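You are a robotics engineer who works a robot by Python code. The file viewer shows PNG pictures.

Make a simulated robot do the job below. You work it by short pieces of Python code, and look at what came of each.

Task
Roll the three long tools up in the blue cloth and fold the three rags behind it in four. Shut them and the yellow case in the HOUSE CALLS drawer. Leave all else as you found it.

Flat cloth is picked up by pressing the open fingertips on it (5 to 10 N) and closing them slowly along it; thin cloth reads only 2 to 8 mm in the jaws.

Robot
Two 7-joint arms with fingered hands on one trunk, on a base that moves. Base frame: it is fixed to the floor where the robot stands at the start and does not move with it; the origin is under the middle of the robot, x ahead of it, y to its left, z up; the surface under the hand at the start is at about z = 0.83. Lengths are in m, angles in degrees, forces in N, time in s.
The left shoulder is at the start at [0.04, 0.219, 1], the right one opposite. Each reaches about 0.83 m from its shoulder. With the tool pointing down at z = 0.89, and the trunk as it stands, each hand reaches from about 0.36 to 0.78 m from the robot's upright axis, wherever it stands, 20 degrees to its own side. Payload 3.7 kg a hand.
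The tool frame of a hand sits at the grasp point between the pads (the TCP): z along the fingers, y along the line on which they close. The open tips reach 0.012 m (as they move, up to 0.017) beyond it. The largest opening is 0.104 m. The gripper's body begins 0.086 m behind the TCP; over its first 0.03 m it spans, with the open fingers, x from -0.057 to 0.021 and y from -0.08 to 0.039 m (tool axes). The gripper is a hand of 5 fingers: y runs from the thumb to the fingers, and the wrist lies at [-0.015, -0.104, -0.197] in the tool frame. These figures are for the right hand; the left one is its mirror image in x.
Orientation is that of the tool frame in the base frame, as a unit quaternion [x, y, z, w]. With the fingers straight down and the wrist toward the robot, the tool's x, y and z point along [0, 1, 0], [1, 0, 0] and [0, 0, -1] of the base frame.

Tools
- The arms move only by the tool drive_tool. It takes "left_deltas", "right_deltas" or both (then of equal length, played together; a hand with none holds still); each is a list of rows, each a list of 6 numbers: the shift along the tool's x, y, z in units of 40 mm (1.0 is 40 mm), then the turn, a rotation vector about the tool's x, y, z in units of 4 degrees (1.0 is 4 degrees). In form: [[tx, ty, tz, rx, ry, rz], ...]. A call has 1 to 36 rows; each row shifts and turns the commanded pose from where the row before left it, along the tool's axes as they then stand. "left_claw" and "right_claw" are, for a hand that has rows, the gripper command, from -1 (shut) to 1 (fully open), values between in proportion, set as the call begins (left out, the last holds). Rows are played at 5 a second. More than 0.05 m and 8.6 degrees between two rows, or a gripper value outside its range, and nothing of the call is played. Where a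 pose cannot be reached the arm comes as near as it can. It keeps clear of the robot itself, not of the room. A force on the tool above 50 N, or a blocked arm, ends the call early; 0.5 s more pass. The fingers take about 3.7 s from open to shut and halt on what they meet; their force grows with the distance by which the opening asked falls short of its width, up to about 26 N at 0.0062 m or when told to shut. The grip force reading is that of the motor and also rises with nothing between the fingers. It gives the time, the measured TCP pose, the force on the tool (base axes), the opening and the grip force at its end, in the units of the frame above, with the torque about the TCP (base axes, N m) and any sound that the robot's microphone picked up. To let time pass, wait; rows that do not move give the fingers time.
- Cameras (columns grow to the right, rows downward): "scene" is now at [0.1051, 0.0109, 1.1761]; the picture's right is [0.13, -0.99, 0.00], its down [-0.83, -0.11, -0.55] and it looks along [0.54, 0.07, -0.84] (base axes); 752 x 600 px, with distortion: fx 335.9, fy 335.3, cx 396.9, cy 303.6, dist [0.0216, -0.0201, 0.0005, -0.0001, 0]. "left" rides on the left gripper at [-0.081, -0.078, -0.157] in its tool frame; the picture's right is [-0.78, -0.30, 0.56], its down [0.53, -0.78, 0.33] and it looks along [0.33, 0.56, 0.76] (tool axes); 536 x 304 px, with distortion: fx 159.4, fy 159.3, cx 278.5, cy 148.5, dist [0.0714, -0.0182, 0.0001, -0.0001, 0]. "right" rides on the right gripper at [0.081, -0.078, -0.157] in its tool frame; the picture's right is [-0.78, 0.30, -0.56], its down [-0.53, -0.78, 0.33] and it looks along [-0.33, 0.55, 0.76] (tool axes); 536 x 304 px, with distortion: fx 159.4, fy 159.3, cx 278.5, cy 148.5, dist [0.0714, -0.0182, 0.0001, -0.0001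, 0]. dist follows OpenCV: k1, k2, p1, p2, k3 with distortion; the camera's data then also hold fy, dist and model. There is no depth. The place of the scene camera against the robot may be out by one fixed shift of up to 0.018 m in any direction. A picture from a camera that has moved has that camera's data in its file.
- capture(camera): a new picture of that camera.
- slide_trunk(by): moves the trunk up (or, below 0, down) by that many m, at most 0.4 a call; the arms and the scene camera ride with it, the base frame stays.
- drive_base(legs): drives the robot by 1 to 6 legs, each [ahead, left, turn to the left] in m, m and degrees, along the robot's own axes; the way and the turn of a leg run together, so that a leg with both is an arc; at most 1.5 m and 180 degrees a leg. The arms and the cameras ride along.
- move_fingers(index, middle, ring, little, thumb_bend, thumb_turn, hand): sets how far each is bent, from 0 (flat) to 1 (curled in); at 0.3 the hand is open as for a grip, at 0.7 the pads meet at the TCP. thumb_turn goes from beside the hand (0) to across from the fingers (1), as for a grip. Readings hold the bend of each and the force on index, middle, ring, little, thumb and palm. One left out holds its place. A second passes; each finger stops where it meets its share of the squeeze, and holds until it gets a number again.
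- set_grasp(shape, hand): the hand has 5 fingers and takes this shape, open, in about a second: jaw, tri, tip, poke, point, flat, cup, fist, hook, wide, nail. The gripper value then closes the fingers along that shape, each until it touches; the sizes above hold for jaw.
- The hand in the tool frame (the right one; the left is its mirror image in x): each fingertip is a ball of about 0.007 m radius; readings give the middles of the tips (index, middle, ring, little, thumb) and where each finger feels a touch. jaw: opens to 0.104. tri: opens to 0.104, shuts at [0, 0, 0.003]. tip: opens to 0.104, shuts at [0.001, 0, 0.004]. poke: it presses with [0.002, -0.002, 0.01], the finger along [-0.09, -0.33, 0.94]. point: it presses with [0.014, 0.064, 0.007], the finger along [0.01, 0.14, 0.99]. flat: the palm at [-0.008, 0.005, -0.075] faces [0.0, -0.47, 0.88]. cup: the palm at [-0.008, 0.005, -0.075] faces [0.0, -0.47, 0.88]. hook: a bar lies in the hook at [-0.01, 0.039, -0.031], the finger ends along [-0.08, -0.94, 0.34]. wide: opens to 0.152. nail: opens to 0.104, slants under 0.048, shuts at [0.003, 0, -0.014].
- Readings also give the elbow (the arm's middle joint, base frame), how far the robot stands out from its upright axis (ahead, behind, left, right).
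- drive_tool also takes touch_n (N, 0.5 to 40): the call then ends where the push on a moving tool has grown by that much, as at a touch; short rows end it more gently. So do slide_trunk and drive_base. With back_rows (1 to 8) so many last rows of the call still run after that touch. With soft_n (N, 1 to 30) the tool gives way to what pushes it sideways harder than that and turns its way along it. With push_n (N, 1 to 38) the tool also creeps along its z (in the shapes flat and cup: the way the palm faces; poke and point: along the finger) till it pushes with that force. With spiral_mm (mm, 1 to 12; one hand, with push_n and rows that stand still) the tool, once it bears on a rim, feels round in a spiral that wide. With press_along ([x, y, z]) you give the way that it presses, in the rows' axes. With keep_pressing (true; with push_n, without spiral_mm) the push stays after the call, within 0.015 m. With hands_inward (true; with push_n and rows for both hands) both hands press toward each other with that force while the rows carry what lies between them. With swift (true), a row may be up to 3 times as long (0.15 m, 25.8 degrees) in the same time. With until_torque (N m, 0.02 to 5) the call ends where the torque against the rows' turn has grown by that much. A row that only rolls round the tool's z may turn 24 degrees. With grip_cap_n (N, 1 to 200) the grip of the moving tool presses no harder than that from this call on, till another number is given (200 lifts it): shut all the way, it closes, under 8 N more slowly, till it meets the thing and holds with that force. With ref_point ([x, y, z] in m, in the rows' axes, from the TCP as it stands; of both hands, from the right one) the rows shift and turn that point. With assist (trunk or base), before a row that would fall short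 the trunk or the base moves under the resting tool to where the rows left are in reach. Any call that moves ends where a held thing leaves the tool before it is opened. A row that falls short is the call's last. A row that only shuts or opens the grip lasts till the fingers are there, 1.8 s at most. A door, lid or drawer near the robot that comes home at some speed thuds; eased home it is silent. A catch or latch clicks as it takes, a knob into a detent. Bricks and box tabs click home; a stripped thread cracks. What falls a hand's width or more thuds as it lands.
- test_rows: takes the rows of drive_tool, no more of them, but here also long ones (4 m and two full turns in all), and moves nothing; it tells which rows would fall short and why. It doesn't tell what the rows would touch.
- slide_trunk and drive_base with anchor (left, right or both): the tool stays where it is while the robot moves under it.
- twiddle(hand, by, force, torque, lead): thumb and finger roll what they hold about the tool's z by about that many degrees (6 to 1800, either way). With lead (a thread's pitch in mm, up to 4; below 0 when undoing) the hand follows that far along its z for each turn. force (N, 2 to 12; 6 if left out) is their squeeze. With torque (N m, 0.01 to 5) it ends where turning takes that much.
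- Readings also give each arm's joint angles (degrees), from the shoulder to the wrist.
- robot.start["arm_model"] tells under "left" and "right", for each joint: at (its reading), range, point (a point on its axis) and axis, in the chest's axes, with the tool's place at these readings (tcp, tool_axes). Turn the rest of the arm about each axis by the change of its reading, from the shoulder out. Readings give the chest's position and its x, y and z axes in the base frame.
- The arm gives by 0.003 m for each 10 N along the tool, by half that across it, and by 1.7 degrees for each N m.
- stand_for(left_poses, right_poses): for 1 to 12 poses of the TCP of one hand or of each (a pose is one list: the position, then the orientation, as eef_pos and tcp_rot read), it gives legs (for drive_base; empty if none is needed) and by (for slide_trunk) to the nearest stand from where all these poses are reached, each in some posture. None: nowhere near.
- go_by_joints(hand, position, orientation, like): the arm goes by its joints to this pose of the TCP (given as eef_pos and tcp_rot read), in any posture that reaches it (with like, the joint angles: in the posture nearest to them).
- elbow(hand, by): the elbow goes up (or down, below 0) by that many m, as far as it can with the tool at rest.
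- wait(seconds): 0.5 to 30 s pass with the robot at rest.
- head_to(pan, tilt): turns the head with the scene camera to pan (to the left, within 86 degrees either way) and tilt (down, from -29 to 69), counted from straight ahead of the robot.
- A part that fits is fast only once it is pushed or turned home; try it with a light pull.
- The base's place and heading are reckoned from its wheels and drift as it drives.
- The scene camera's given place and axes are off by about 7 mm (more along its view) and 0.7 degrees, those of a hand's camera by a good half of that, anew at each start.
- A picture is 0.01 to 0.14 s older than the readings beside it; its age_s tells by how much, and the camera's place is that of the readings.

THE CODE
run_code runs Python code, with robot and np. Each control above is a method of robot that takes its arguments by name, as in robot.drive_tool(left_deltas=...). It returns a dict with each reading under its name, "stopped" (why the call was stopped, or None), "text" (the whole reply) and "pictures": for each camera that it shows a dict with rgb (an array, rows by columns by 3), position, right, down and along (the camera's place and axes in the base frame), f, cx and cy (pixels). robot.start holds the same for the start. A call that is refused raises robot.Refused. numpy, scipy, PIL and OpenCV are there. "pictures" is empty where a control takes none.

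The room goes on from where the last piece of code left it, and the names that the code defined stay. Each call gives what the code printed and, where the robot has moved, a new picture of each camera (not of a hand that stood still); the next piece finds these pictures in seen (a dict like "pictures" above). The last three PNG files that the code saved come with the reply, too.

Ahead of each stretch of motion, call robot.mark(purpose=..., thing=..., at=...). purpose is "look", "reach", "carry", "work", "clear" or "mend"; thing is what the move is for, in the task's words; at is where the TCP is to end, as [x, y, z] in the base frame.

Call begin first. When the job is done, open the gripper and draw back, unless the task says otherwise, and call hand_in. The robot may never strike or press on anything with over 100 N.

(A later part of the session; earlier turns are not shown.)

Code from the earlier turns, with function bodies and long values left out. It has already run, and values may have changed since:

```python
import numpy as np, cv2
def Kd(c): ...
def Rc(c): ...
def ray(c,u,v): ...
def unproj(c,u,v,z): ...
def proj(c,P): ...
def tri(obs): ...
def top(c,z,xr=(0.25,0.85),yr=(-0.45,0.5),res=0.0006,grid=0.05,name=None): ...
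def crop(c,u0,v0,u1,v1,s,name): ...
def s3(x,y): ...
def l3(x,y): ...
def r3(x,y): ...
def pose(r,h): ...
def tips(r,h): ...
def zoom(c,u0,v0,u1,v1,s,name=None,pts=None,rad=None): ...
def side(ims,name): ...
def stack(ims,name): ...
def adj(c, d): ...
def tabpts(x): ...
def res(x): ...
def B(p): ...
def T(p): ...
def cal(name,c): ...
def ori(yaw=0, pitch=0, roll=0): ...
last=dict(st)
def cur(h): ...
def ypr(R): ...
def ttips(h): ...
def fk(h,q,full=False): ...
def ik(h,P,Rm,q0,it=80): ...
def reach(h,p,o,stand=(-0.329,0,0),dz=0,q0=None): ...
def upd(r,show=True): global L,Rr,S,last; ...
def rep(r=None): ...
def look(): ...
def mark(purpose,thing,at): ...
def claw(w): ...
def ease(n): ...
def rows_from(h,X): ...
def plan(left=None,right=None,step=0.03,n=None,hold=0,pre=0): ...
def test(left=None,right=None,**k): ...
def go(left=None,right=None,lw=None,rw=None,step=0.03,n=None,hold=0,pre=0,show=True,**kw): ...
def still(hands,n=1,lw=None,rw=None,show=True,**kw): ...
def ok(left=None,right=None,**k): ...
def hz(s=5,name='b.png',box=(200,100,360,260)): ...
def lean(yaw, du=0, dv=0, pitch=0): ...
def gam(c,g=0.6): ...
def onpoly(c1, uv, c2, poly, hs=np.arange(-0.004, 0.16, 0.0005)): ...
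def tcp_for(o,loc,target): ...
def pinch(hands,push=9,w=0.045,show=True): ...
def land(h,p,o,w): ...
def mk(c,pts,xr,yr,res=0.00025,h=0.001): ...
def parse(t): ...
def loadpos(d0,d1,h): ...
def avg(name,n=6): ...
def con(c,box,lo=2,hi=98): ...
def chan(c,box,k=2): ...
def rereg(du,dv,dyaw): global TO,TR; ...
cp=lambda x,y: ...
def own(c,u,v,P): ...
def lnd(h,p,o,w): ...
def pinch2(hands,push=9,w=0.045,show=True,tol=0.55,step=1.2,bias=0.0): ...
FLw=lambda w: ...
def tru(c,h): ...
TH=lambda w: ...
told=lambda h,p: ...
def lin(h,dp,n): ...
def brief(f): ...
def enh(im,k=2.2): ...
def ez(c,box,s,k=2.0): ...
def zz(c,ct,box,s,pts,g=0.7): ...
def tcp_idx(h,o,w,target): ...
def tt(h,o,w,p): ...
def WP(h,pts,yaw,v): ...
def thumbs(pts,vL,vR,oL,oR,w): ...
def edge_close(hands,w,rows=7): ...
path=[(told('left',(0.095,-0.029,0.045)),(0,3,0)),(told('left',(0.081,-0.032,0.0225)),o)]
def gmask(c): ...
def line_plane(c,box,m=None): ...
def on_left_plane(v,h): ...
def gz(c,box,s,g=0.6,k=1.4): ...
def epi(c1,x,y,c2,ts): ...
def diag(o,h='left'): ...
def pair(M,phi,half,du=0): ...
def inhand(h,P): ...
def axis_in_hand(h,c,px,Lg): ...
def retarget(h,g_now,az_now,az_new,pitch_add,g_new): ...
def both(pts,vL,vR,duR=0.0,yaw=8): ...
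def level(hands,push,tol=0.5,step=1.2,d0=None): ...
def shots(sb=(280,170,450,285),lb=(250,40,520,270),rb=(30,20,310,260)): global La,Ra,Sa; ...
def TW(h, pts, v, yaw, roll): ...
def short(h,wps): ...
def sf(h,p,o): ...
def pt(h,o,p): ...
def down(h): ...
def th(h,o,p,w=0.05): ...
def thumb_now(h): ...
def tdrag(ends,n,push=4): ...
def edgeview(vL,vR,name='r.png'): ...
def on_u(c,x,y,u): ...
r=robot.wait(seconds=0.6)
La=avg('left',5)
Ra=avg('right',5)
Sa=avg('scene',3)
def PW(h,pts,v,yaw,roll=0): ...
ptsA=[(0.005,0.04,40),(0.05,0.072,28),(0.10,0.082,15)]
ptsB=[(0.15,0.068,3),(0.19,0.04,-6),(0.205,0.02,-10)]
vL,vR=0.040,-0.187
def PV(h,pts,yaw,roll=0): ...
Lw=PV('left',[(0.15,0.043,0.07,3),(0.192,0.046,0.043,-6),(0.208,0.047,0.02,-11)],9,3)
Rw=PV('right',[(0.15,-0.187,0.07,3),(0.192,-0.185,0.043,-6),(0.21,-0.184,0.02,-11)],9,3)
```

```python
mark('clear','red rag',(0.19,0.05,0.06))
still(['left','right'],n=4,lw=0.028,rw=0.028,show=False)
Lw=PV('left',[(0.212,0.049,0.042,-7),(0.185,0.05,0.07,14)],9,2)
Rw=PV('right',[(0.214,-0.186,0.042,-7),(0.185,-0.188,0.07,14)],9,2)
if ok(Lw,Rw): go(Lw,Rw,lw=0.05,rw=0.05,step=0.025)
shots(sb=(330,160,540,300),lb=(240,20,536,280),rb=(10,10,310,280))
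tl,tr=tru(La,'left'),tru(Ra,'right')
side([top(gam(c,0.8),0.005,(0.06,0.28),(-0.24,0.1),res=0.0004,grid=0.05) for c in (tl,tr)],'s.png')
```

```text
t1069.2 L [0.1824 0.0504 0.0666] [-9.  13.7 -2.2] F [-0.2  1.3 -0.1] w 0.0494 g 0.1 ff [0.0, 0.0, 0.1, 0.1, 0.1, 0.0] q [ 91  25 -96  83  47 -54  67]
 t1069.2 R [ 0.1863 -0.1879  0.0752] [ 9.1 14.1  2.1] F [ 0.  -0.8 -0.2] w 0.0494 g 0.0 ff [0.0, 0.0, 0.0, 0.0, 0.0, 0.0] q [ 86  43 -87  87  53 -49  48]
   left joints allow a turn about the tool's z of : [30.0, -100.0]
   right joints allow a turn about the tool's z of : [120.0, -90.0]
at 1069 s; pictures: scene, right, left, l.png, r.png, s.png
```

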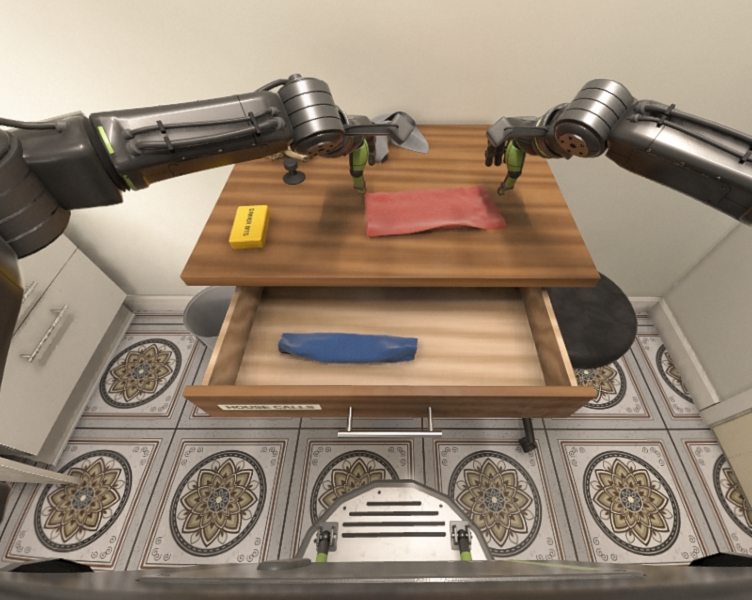

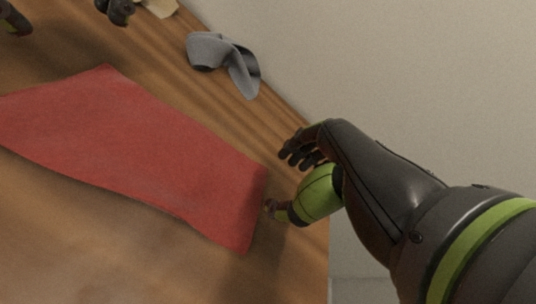

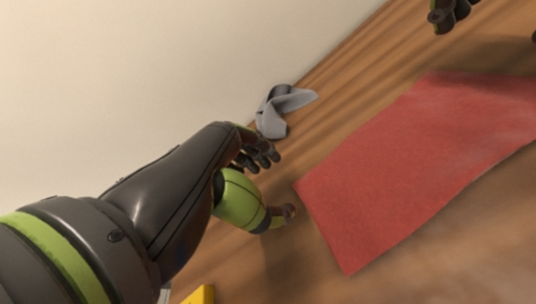

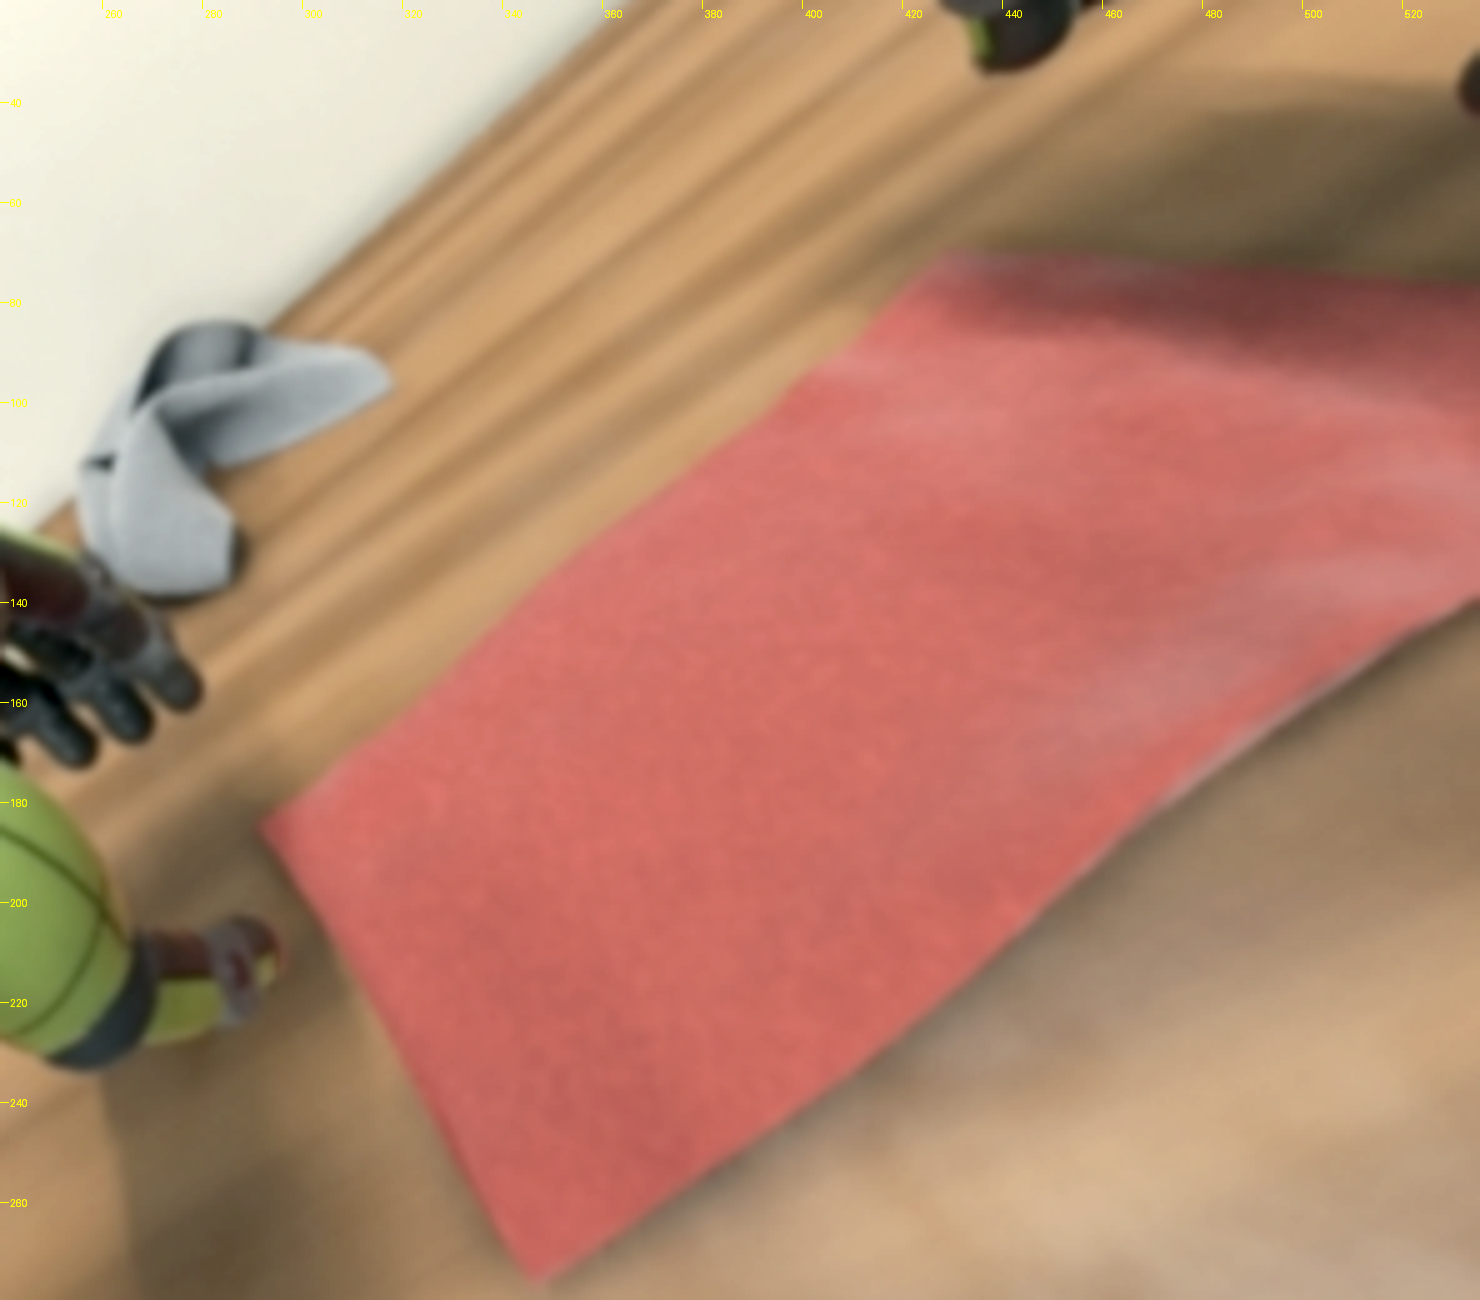

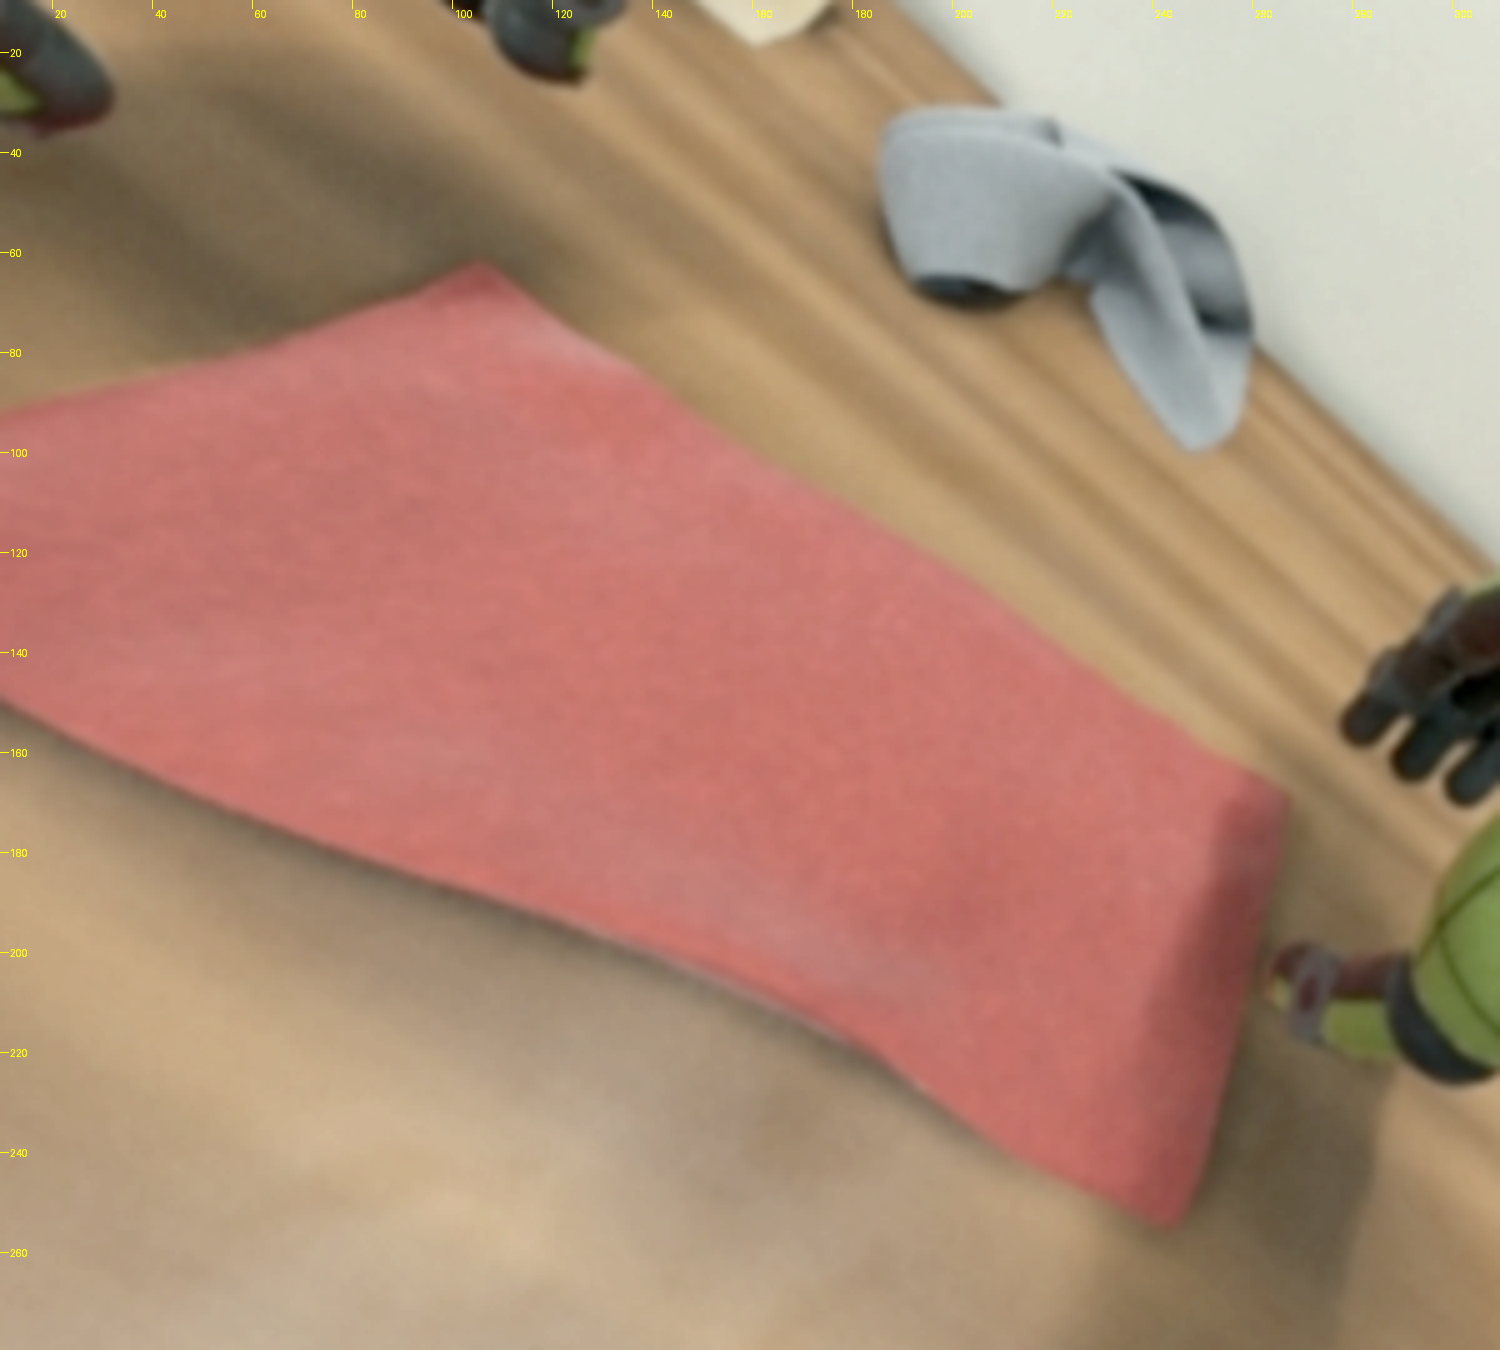

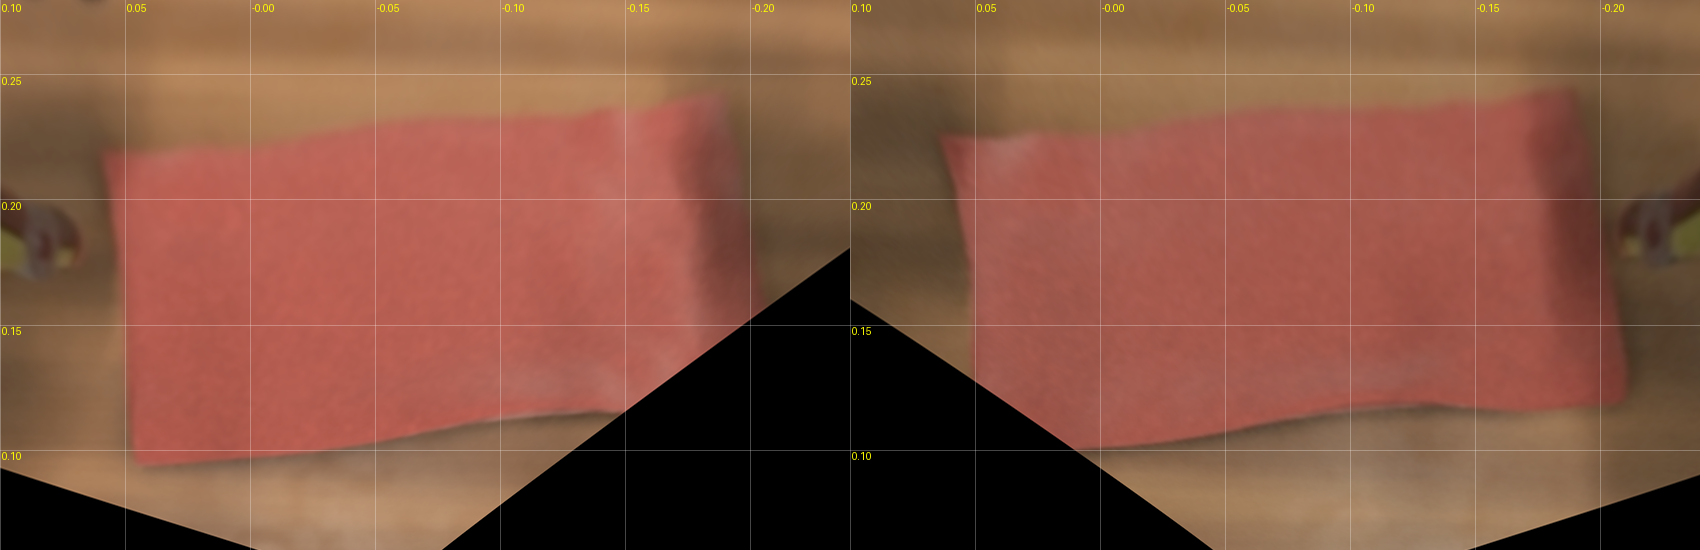

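```python
def LR(pts,half=0.05,yaw=28,roll=0):
    # pts: (u,vc,h,pitch[,yaw])
    Lw=[];Rw=[]
    for p in pts:
        y=p[4] if len(p)>4 else yaw
        Lw.append((told('left',np.array([p[0],p[1]+half,p[2]])),(-y,p[3],-roll)))
        Rw.append((told('right',np.array([p[0],p[1]-half,p[2]])),(y,p[3],roll)))
    return Lw,Rw
def long_rows(h,wps):
    return rows_from(h,[np.r_[p,o] for p,o in wps])
def tst(Lw,Rw):
    a={}
    if Lw: a['left_deltas']=long_rows('left',Lw)
    if Rw: a['right_deltas']=long_rows('right',Rw)
    t=robot.test_rows(**a)['text']
    return 'ok' if t.startswith('every row') else '\n'.join(l[:260] for l in t.split('\n') if 'fingertips' not in l)
for yaw in (28,38):
  for vc in (-0.08,-0.13):
    pts=[(0.02,vc,0.07,40),(-0.02,vc,0.0,46),(-0.012,vc,0.01,46),(0.0,vc,0.10,30),(0.0,-0.13,0.2,15),(-0.03,-0.135,0.13,12),(-0.09,-0.135,0.07,0),(-0.15,-0.135,0.01,-10),(-0.115,-0.135,-0.01,0),(-0.08,-0.135,-0.04,10),(-0.052,-0.135,-0.095,18)]
    print(yaw,vc,tst(*LR(pts,yaw=yaw)))
print(robot.start['arm_model']['left']['joints'] if 'joints' in robot.start['arm_model']['left'] else [ (k,v) for k,v in robot.start['arm_model']['left'].items()][:2])
```

```text
28 -0.08 ok
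28 -0.13 ok
38 -0.08 ok
38 -0.13 ok
[('at', [83.6, 57.7, -57.99, 129.47, 69.54, -98.92, 63.82]), ('range', [[-66.0, 170.0], [-23.0, 147.0], [-147.0, 147.0], [2.0, 144.0], [-164.0, 164.0], [-115.0, 115.0], [-172.0, 172.0]])]
at 1069 s; pictures: scene
```

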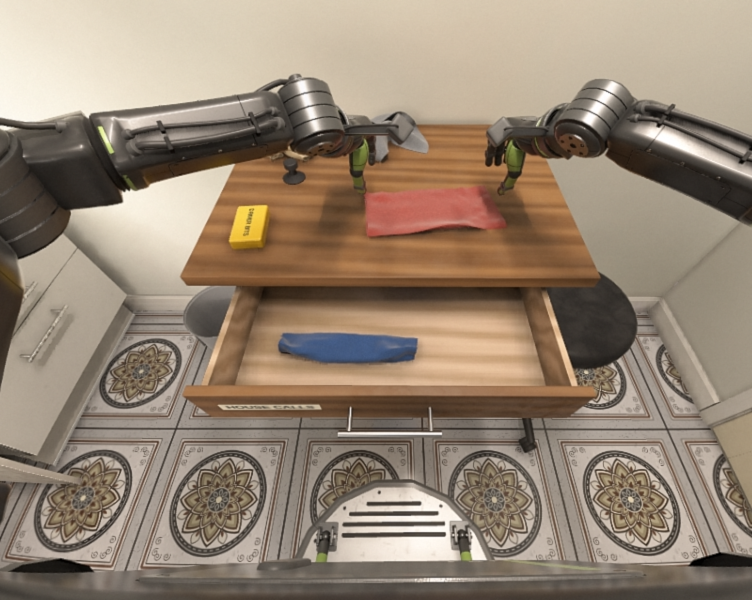

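```python
def camgap(Lw,Rw):
    out=[]
    for (pl,ol),(pr,orr) in zip(Lw,Rw):
        a=np.array(pl)+ori(*ol).apply([-0.081,-0.078,-0.157]);b=np.array(pr)+ori(*orr).apply([0.081,-0.078,-0.157])
        out.append(round(float(np.linalg.norm(a-b)),3))
    return out
def arcs(c0,c1,a0,a1,half,yL,yR,zL,zR,pitch=28,k=6):
    Lw=[];Rw=[]
    for t in np.arange(1,k+1)/k:
        c=np.array(c0)*(1-t)+np.array(c1)*t; a=np.radians(a0+(a1-a0)*t); d=np.array([-np.sin(a),np.cos(a)])*half
        Lw.append(th('left',(yL[0]+(yL[1]-yL[0])*t,pitch,0),(*(c+d),zL)));Rw.append(th('right',(yR[0]+(yR[1]-yR[0])*t,pitch,0),(*(c-d),zR)))
    return Lw,Rw
c0=(0.169,-0.074);half=0.095;a0=5.3
d=np.array([-np.sin(np.radians(a0)),np.cos(np.radians(a0))])*half
PL=np.array(c0)+d;PR=np.array(c0)-d
oL=(-25,28,0);oR=(2,28,0)
Lw=[th('left',oL,(*PL,0.032)),th('left',oL,(*PL,0.013))];Rw=[th('right',oR,(*PR,0.032)),th('right',oR,(*PR,0.013))]
LA,RA=arcs(c0,(0.107,-0.08),a0,90,half,(-25,-8),(2,68),0.01,0.01)
print(camgap(Lw+LA,Rw+RA)); print(tst(Lw+LA,Rw+RA))
for (pl,ol),(pr,orr) in zip(LA,RA):
    cr=np.array(pr)+ori(*orr).apply([0.081,-0.078,-0.157]); print(np.round(ori(*ol).inv().apply(cr-pl),3))
```

```text
[0.098, 0.098, 0.12, 0.141, 0.16, 0.177, 0.191, 0.202]
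ok
[-0.141  0.018 -0.116]
[-0.134  0.042 -0.103]
[-0.122  0.063 -0.092]
[-0.105  0.08  -0.082]
[-0.086  0.094 -0.075]
[-0.065  0.103 -0.07 ]
at 1069 s; pictures: scene
```

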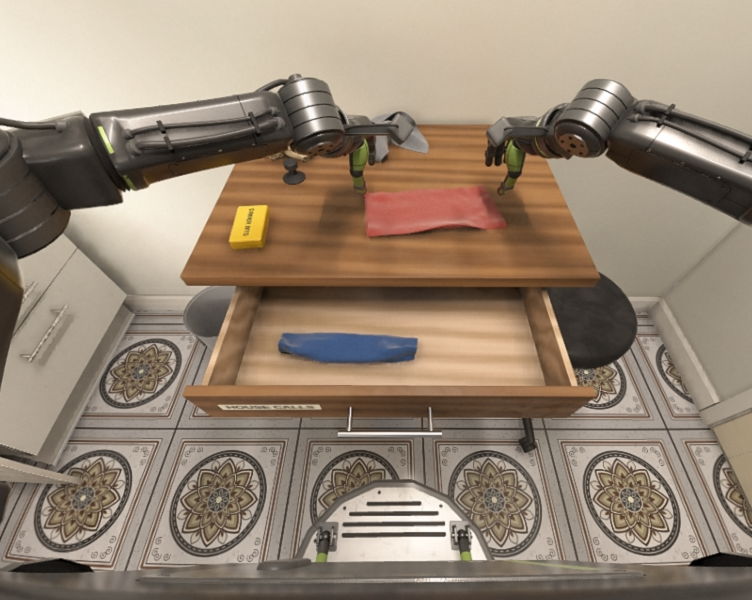

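```python
mark('reach','red rag',Lw[-1][0])
go(Lw,Rw,lw=0.05,rw=0.05,step=0.025,show=False)
still(['left','right'],n=4,push_n=4,**down('left'))
zL,zR=thumb_now('left')[2],thumb_now('right')[2]
LA,RA=arcs(c0,(0.107,-0.08),a0,90,half,(-25,-8),(2,68),zL,zR)
mark('work','red rag',LA[-1][0])
go(LA,RA,n=18,push_n=4,**down('left'))
print(thumb_now('left'),thumb_now('right'))
shots(sb=(330,160,540,300),lb=(240,20,536,280),rb=(10,10,310,280))
tl,tr=tru(La,'left'),tru(Ra,'right')
side([top(gam(c,0.8),0.005,(-0.05,0.28),(-0.2,0.04),res=0.0004,grid=0.05) for c in (Sa,tl,tr)],'s.png')
```

```text
t1072.6 L [0.1824 0.0091 0.0222] [-25.4  28.    0.4] F [-0.5  1.4  2.6] w 0.0486 g 0.1 ff [0.1, 0.0, 0.0, 0.0, 0.0, 0.0] q [ 80  26 -96  85  20 -36  72]
 t1072.6 R [ 0.2067 -0.1671  0.0337] [ 2.3 27.9 -0. ] F [-1.1 -0.6  4.9] w 0.0486 g 0.2 ff [0.1, 0.1, 0.0, 0.1, 0.0, 0.0] q [ 75  39 -86  89  17 -50  76]
   left_mean force : [-0.08, 1.45, 1.26]
   right_mean force : [-0.7, -0.34, 2.53]
   left joints allow a turn about the tool's z of : [100.0, -130.0]
   right joints allow a turn about the tool's z of : [130.0, -40.0]
 t1076.7 L [ 0.0384 -0.0838  0.0249] [-7.9 27.9 -0.2] F [-0.6  2.3  4.8] w 0.0505 g 0.1 ff [0.0, 0.0, 0.0, 0.0, 0.0, 0.0] q [ 70   9 -90 105   5 -89  87]
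 t1076.7 R [ 0.2163 -0.0562  0.0358] [67.7 27.9 -0.3] F [-0.  -1.6  4.4] w 0.0502 g 0.2 ff [0.0, 0.1, 0.0, 0.1, 0.1, 0.1] q [  94   10 -147   33   38   53   78]
   left joints allow a turn about the tool's z of : [80.0, -50.0]
   right joints allow a turn about the tool's z of : [150.0, 0.0]
[ 0.0134 -0.0797  0.0096] [ 0.2038 -0.0822  0.0127]
at 1077 s; pictures: scene, right, left, l.png, r.png, s.png
```

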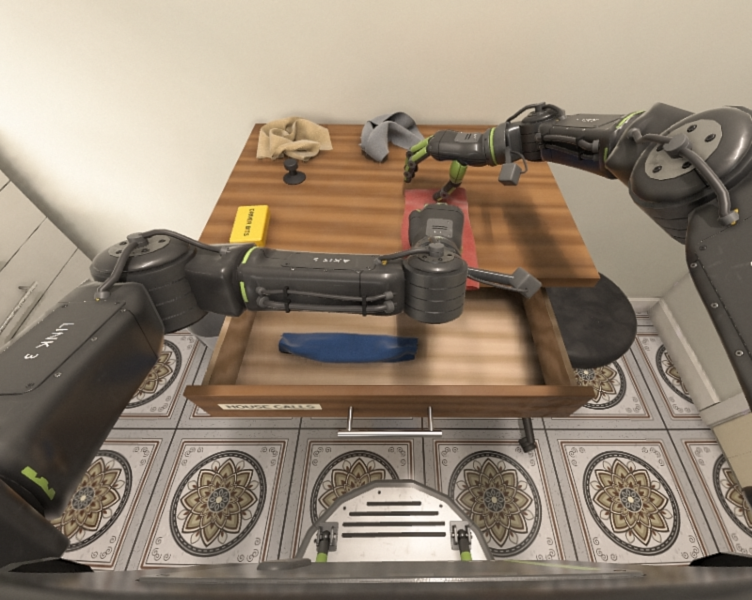

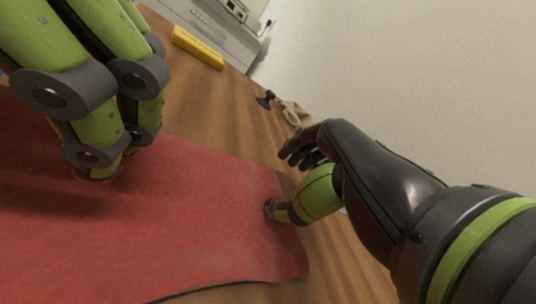

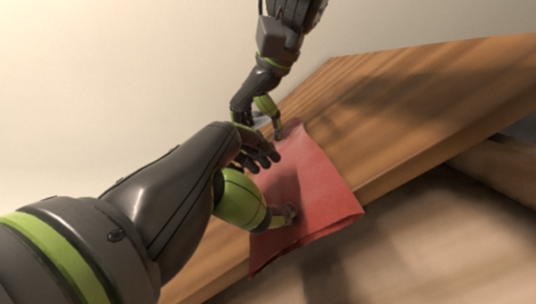

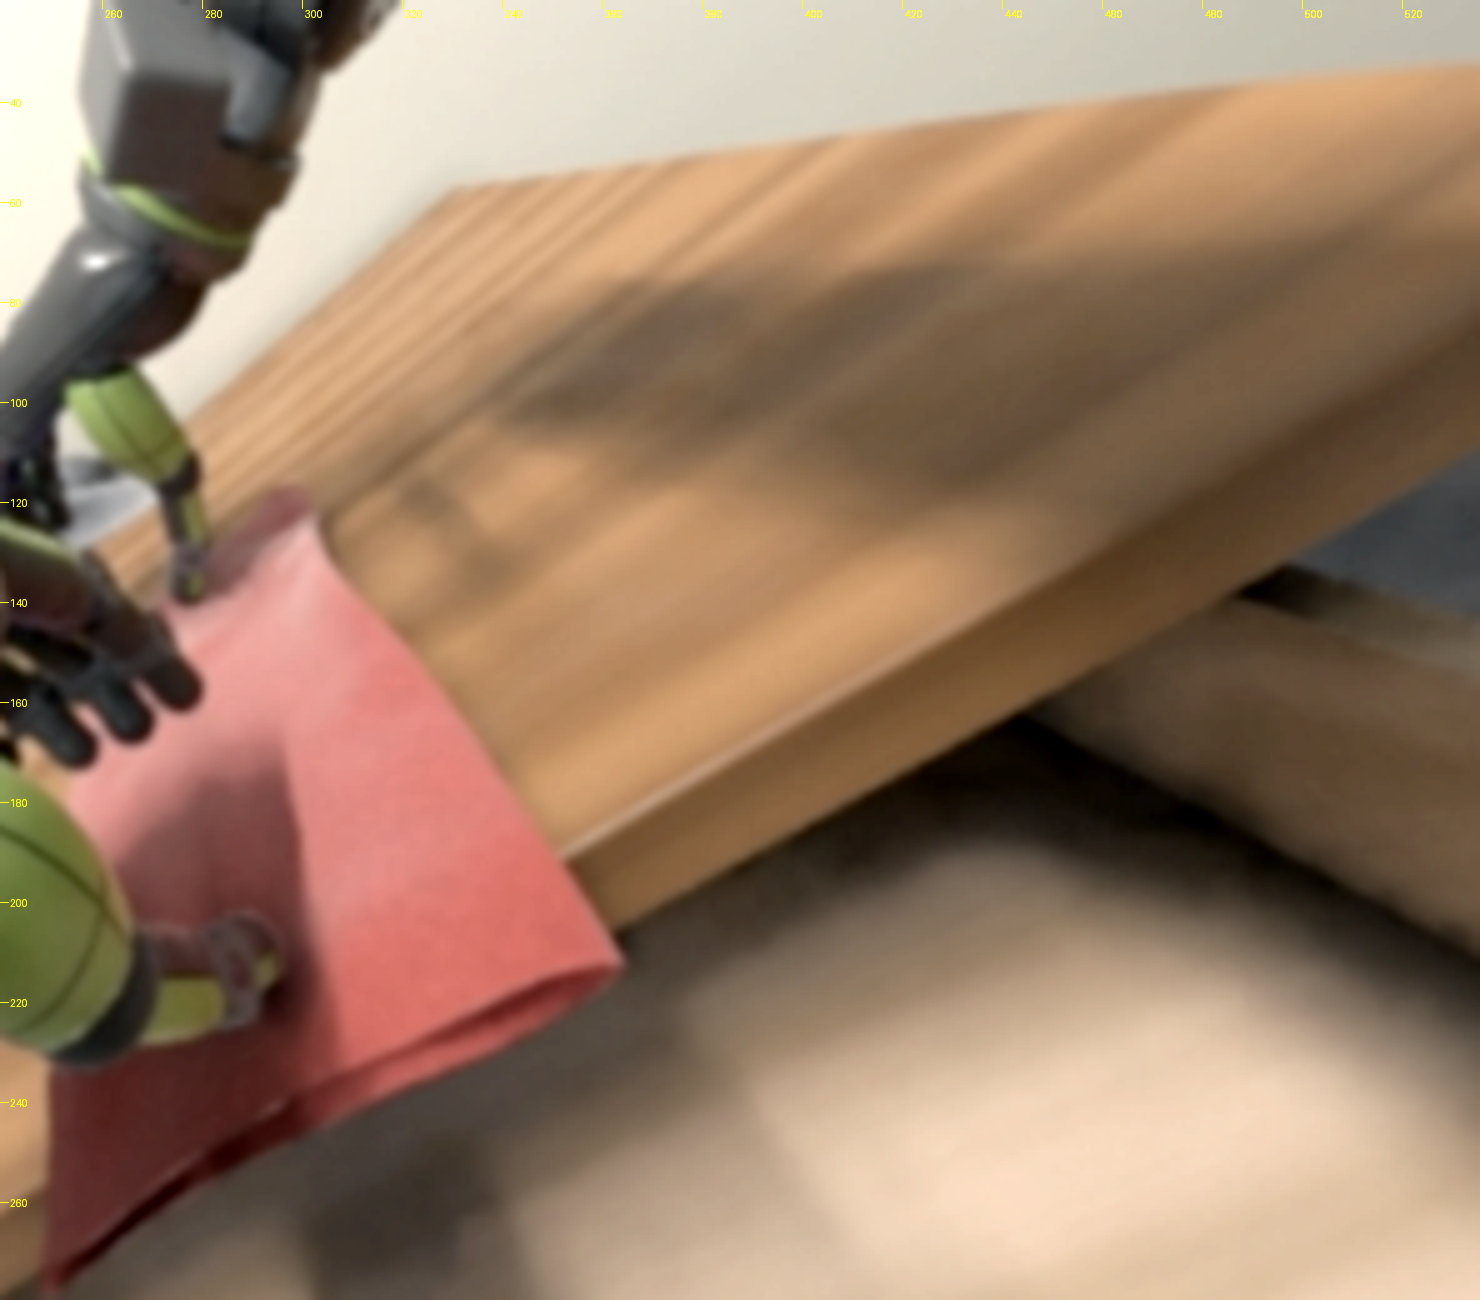

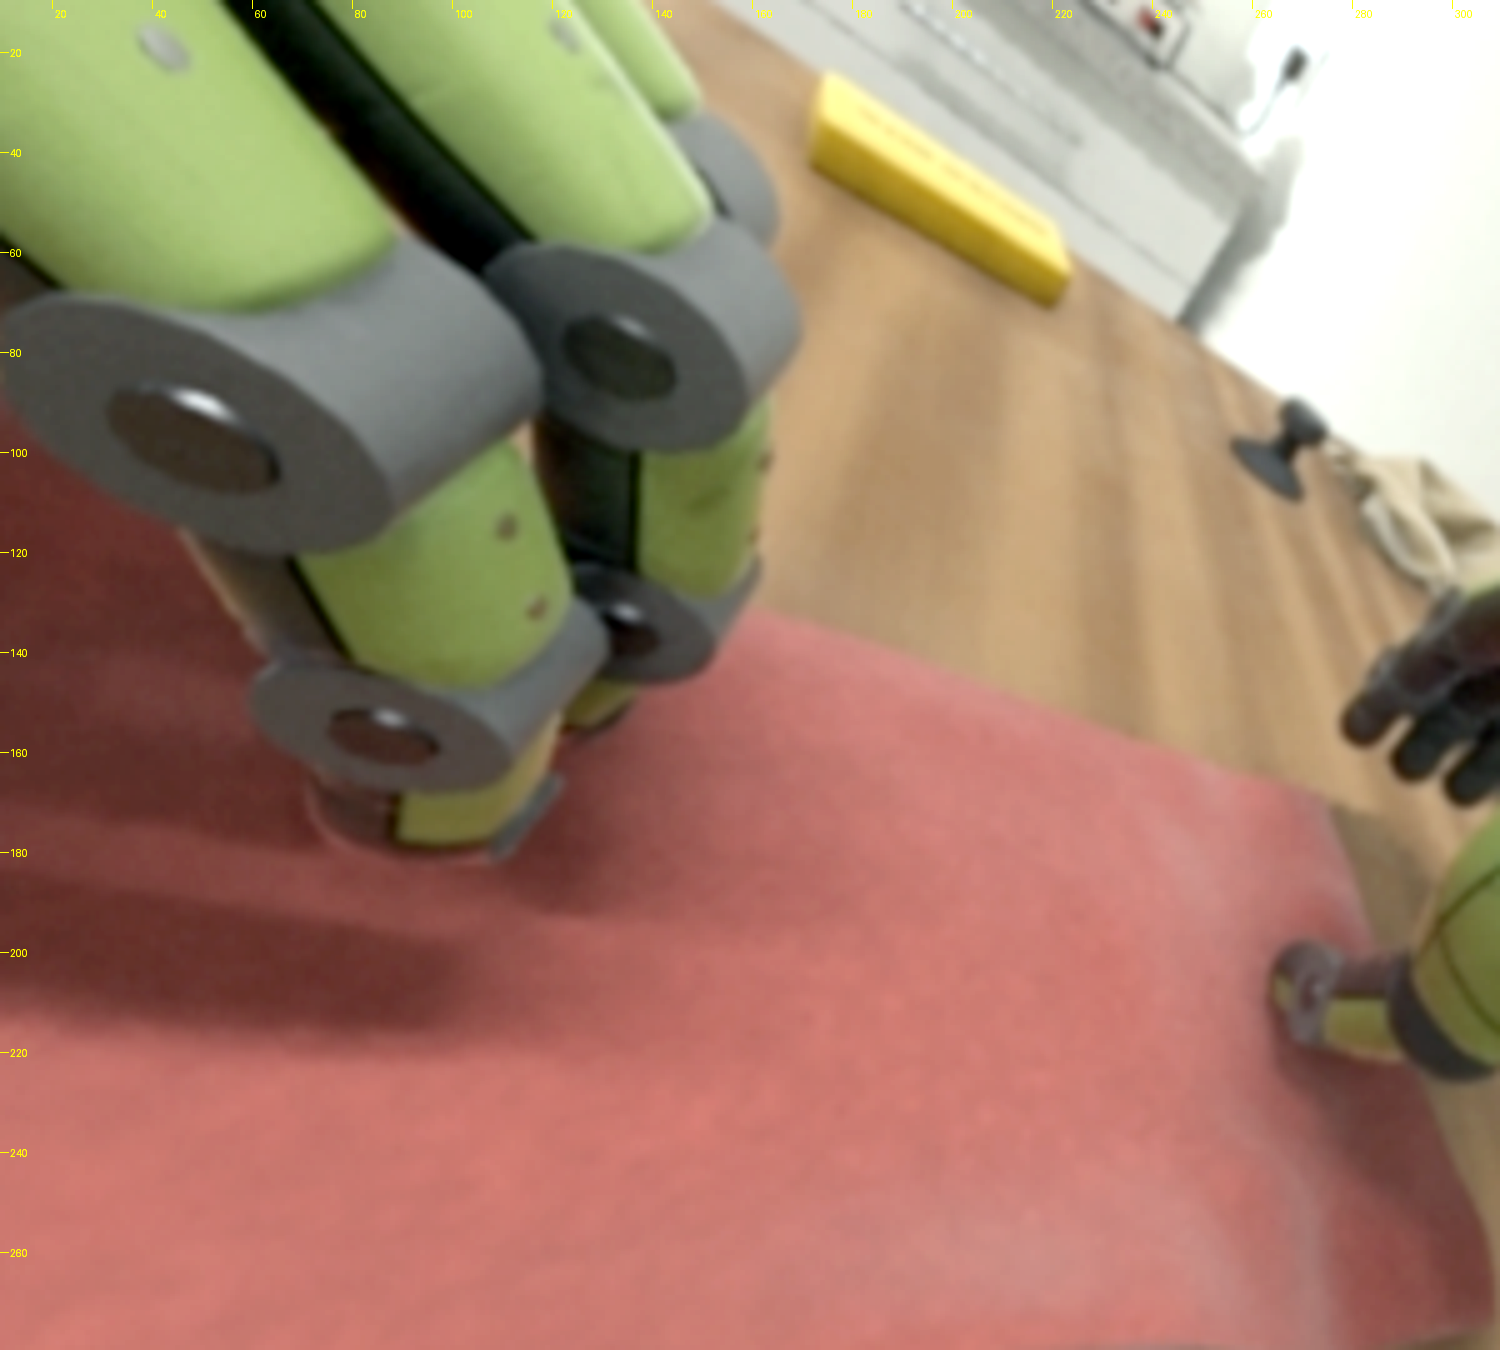

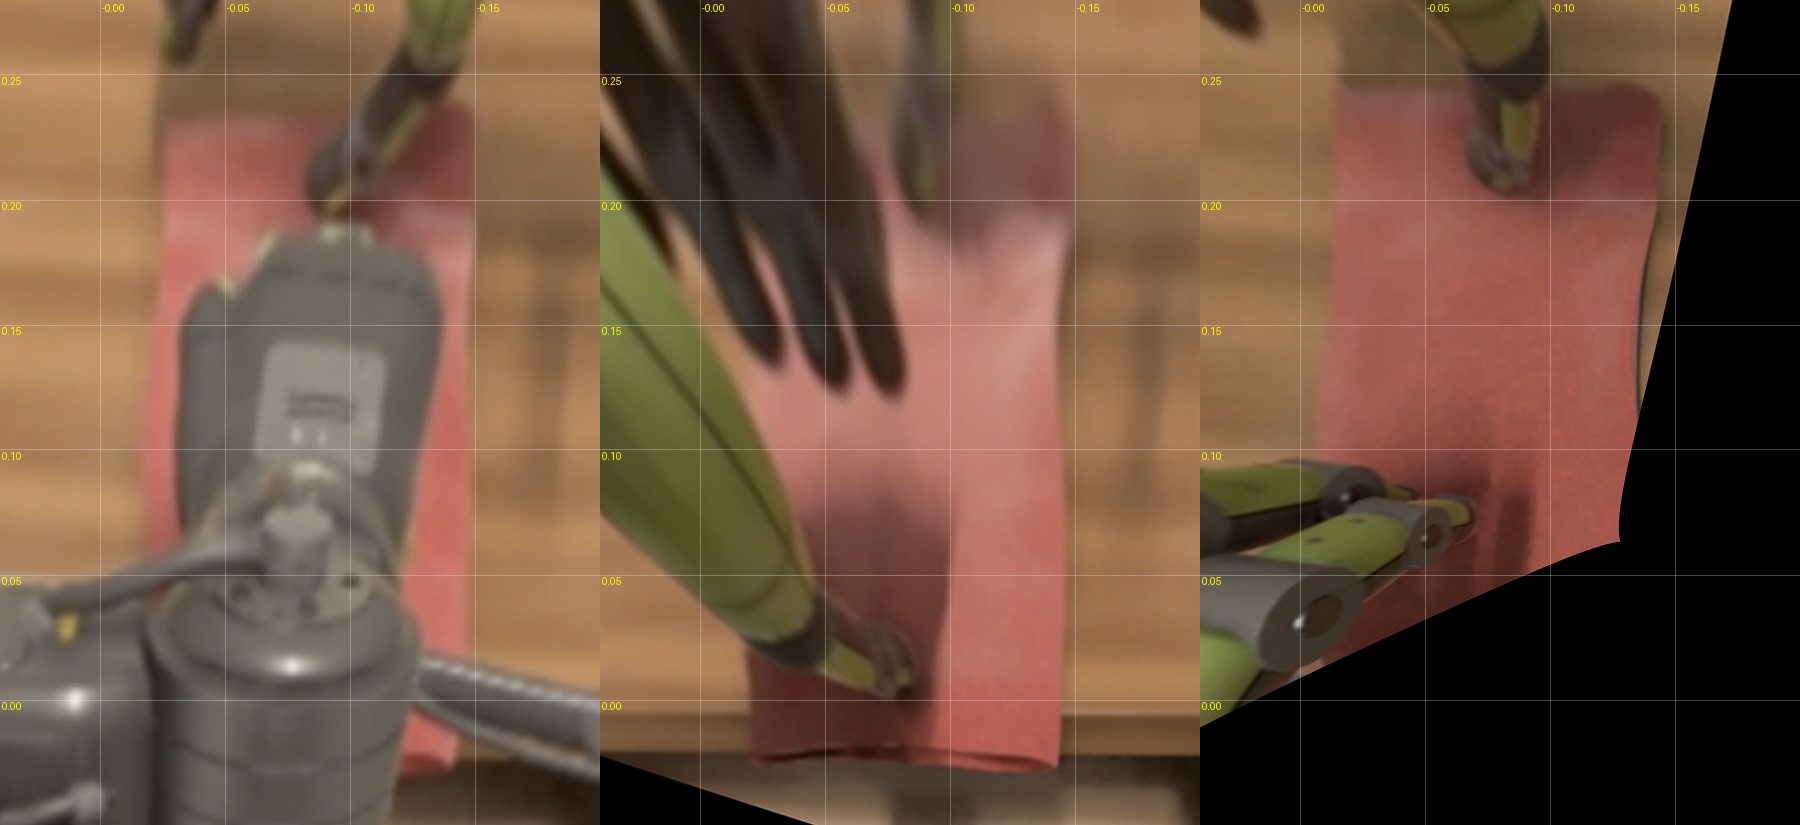

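```python
w=0.045;oL=(-27,46,0);oR=(27,46,0);vL,vR=-0.033,-0.131
Lw,Rw=thumbs([(-0.03,0.024),(-0.042,0.003),(-0.036,-0.019)],vL,vR,oL,oR,w)
Lw=[th('left',(-10,29,0),(0.011,-0.077,0.026)),th('left',(-18,34,0),(-0.005,-0.045,0.035))]+Lw
Rw=[th('right',(62,28,0),(0.195,-0.095,0.04)),th('right',(38,36,0),(0.07,-0.165,0.05))]+Rw
def dense(Lw,Rw,n=24):
    a=path('left',Lw)[0](ease(n));b=path('right',Rw)[0](ease(n))
    return [(x[:3],x[3:]) for x in a],[(x[:3],x[3:]) for x in b]
def handpts(h,p,o):
    s=1 if h=='right' else -1
    P=[[0.081,-0.078,-0.157],[0.045,-0.09,-0.17],[-0.015,-0.104,-0.197],[0.006,0.03,0.0],[0.006,0.045,-0.045],[0.0,0.02,-0.1],[0.0,-0.05,-0.07],[0,-0.03,0],[-0.04,0.04,-0.045],[-0.035,0.02,-0.1]]
    rad=np.array([0.022,0.012,0.055,0.009,0.012,0.022,0.02,0.009,0.012,0.022])
    return np.array(p)+ori(*o).apply(np.array(P)*[s,1,1]),rad
def gap(Lw,Rw,n=24):
    out=[]
    for (pl,ol),(pr,orr) in zip(*dense(Lw,Rw,n)):
        a,ra=handpts('left',pl,ol);b,rb=handpts('right',pr,orr)
        out.append((np.linalg.norm(a[:,None]-b[None],axis=2)-ra[:,None]-rb[None]).min())
    return np.round(out,3)
print(gap(Lw,Rw)); print(ok(Lw,Rw))
```

```text
[0.055 0.057 0.06  0.061 0.065 0.073 0.083 0.093 0.101 0.105 0.104 0.101 0.096 0.088 0.078 0.067 0.056 0.049 0.045 0.042 0.037 0.035 0.035 0.034]
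True
at 1077 s; pictures: scene
```

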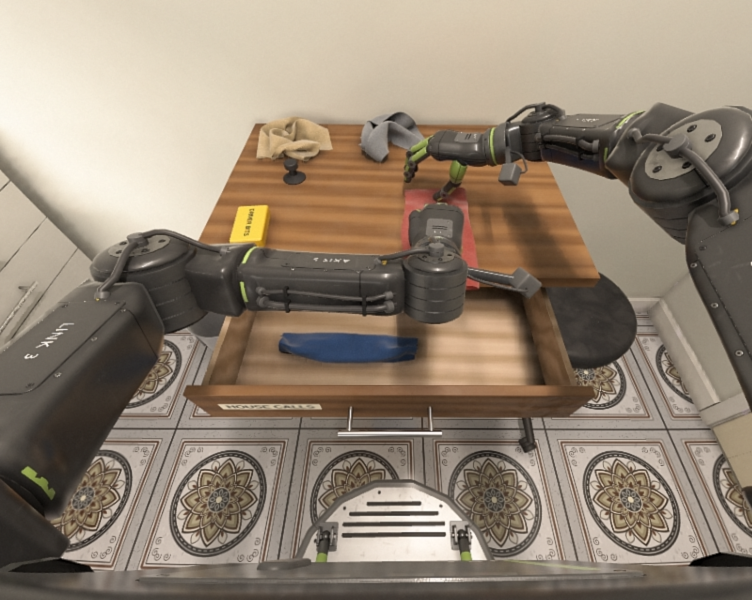

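```python
mark('reach','red rag',Lw[-1][0])
go(Lw[:-1],Rw[:-1],lw=w,rw=w,step=0.028)
La=avg('left',3);Ra=avg('right',3)
tl,tr=tru(La,'left'),tru(Ra,'right')
side([gz(La,(230,100,380,250),6,0.8,1.4),gz(Ra,(170,100,320,250),6,0.7,1.4)],'r.png')
```

```text
t1079.9 L [-0.028  -0.0433  0.0211] [-26.6  45.9  -0. ] F [-0.1  1.3  0. ] w 0.0451 g 0.0 ff [0.1, 0.0, 0.0, 0.0, 0.0, 0.0] q [  62   29 -100  125  -28  -73   93]
 t1079.9 R [-0.0247 -0.1227  0.0296] [26.8 46.  -0.1] F [-0.3 -0.4  0.4] w 0.0448 g 0.1 ff [0.1, 0.0, 0.0, 0.0, 0.1, 0.0] q [ 37  64 -72 134 -34 -41  92]
   left joints allow a turn about the tool's z of : [180.0, -90.0]
   right joints allow a turn about the tool's z of : [110.0, -290.0]
at 1080 s; pictures: scene, right, left, r.png
```

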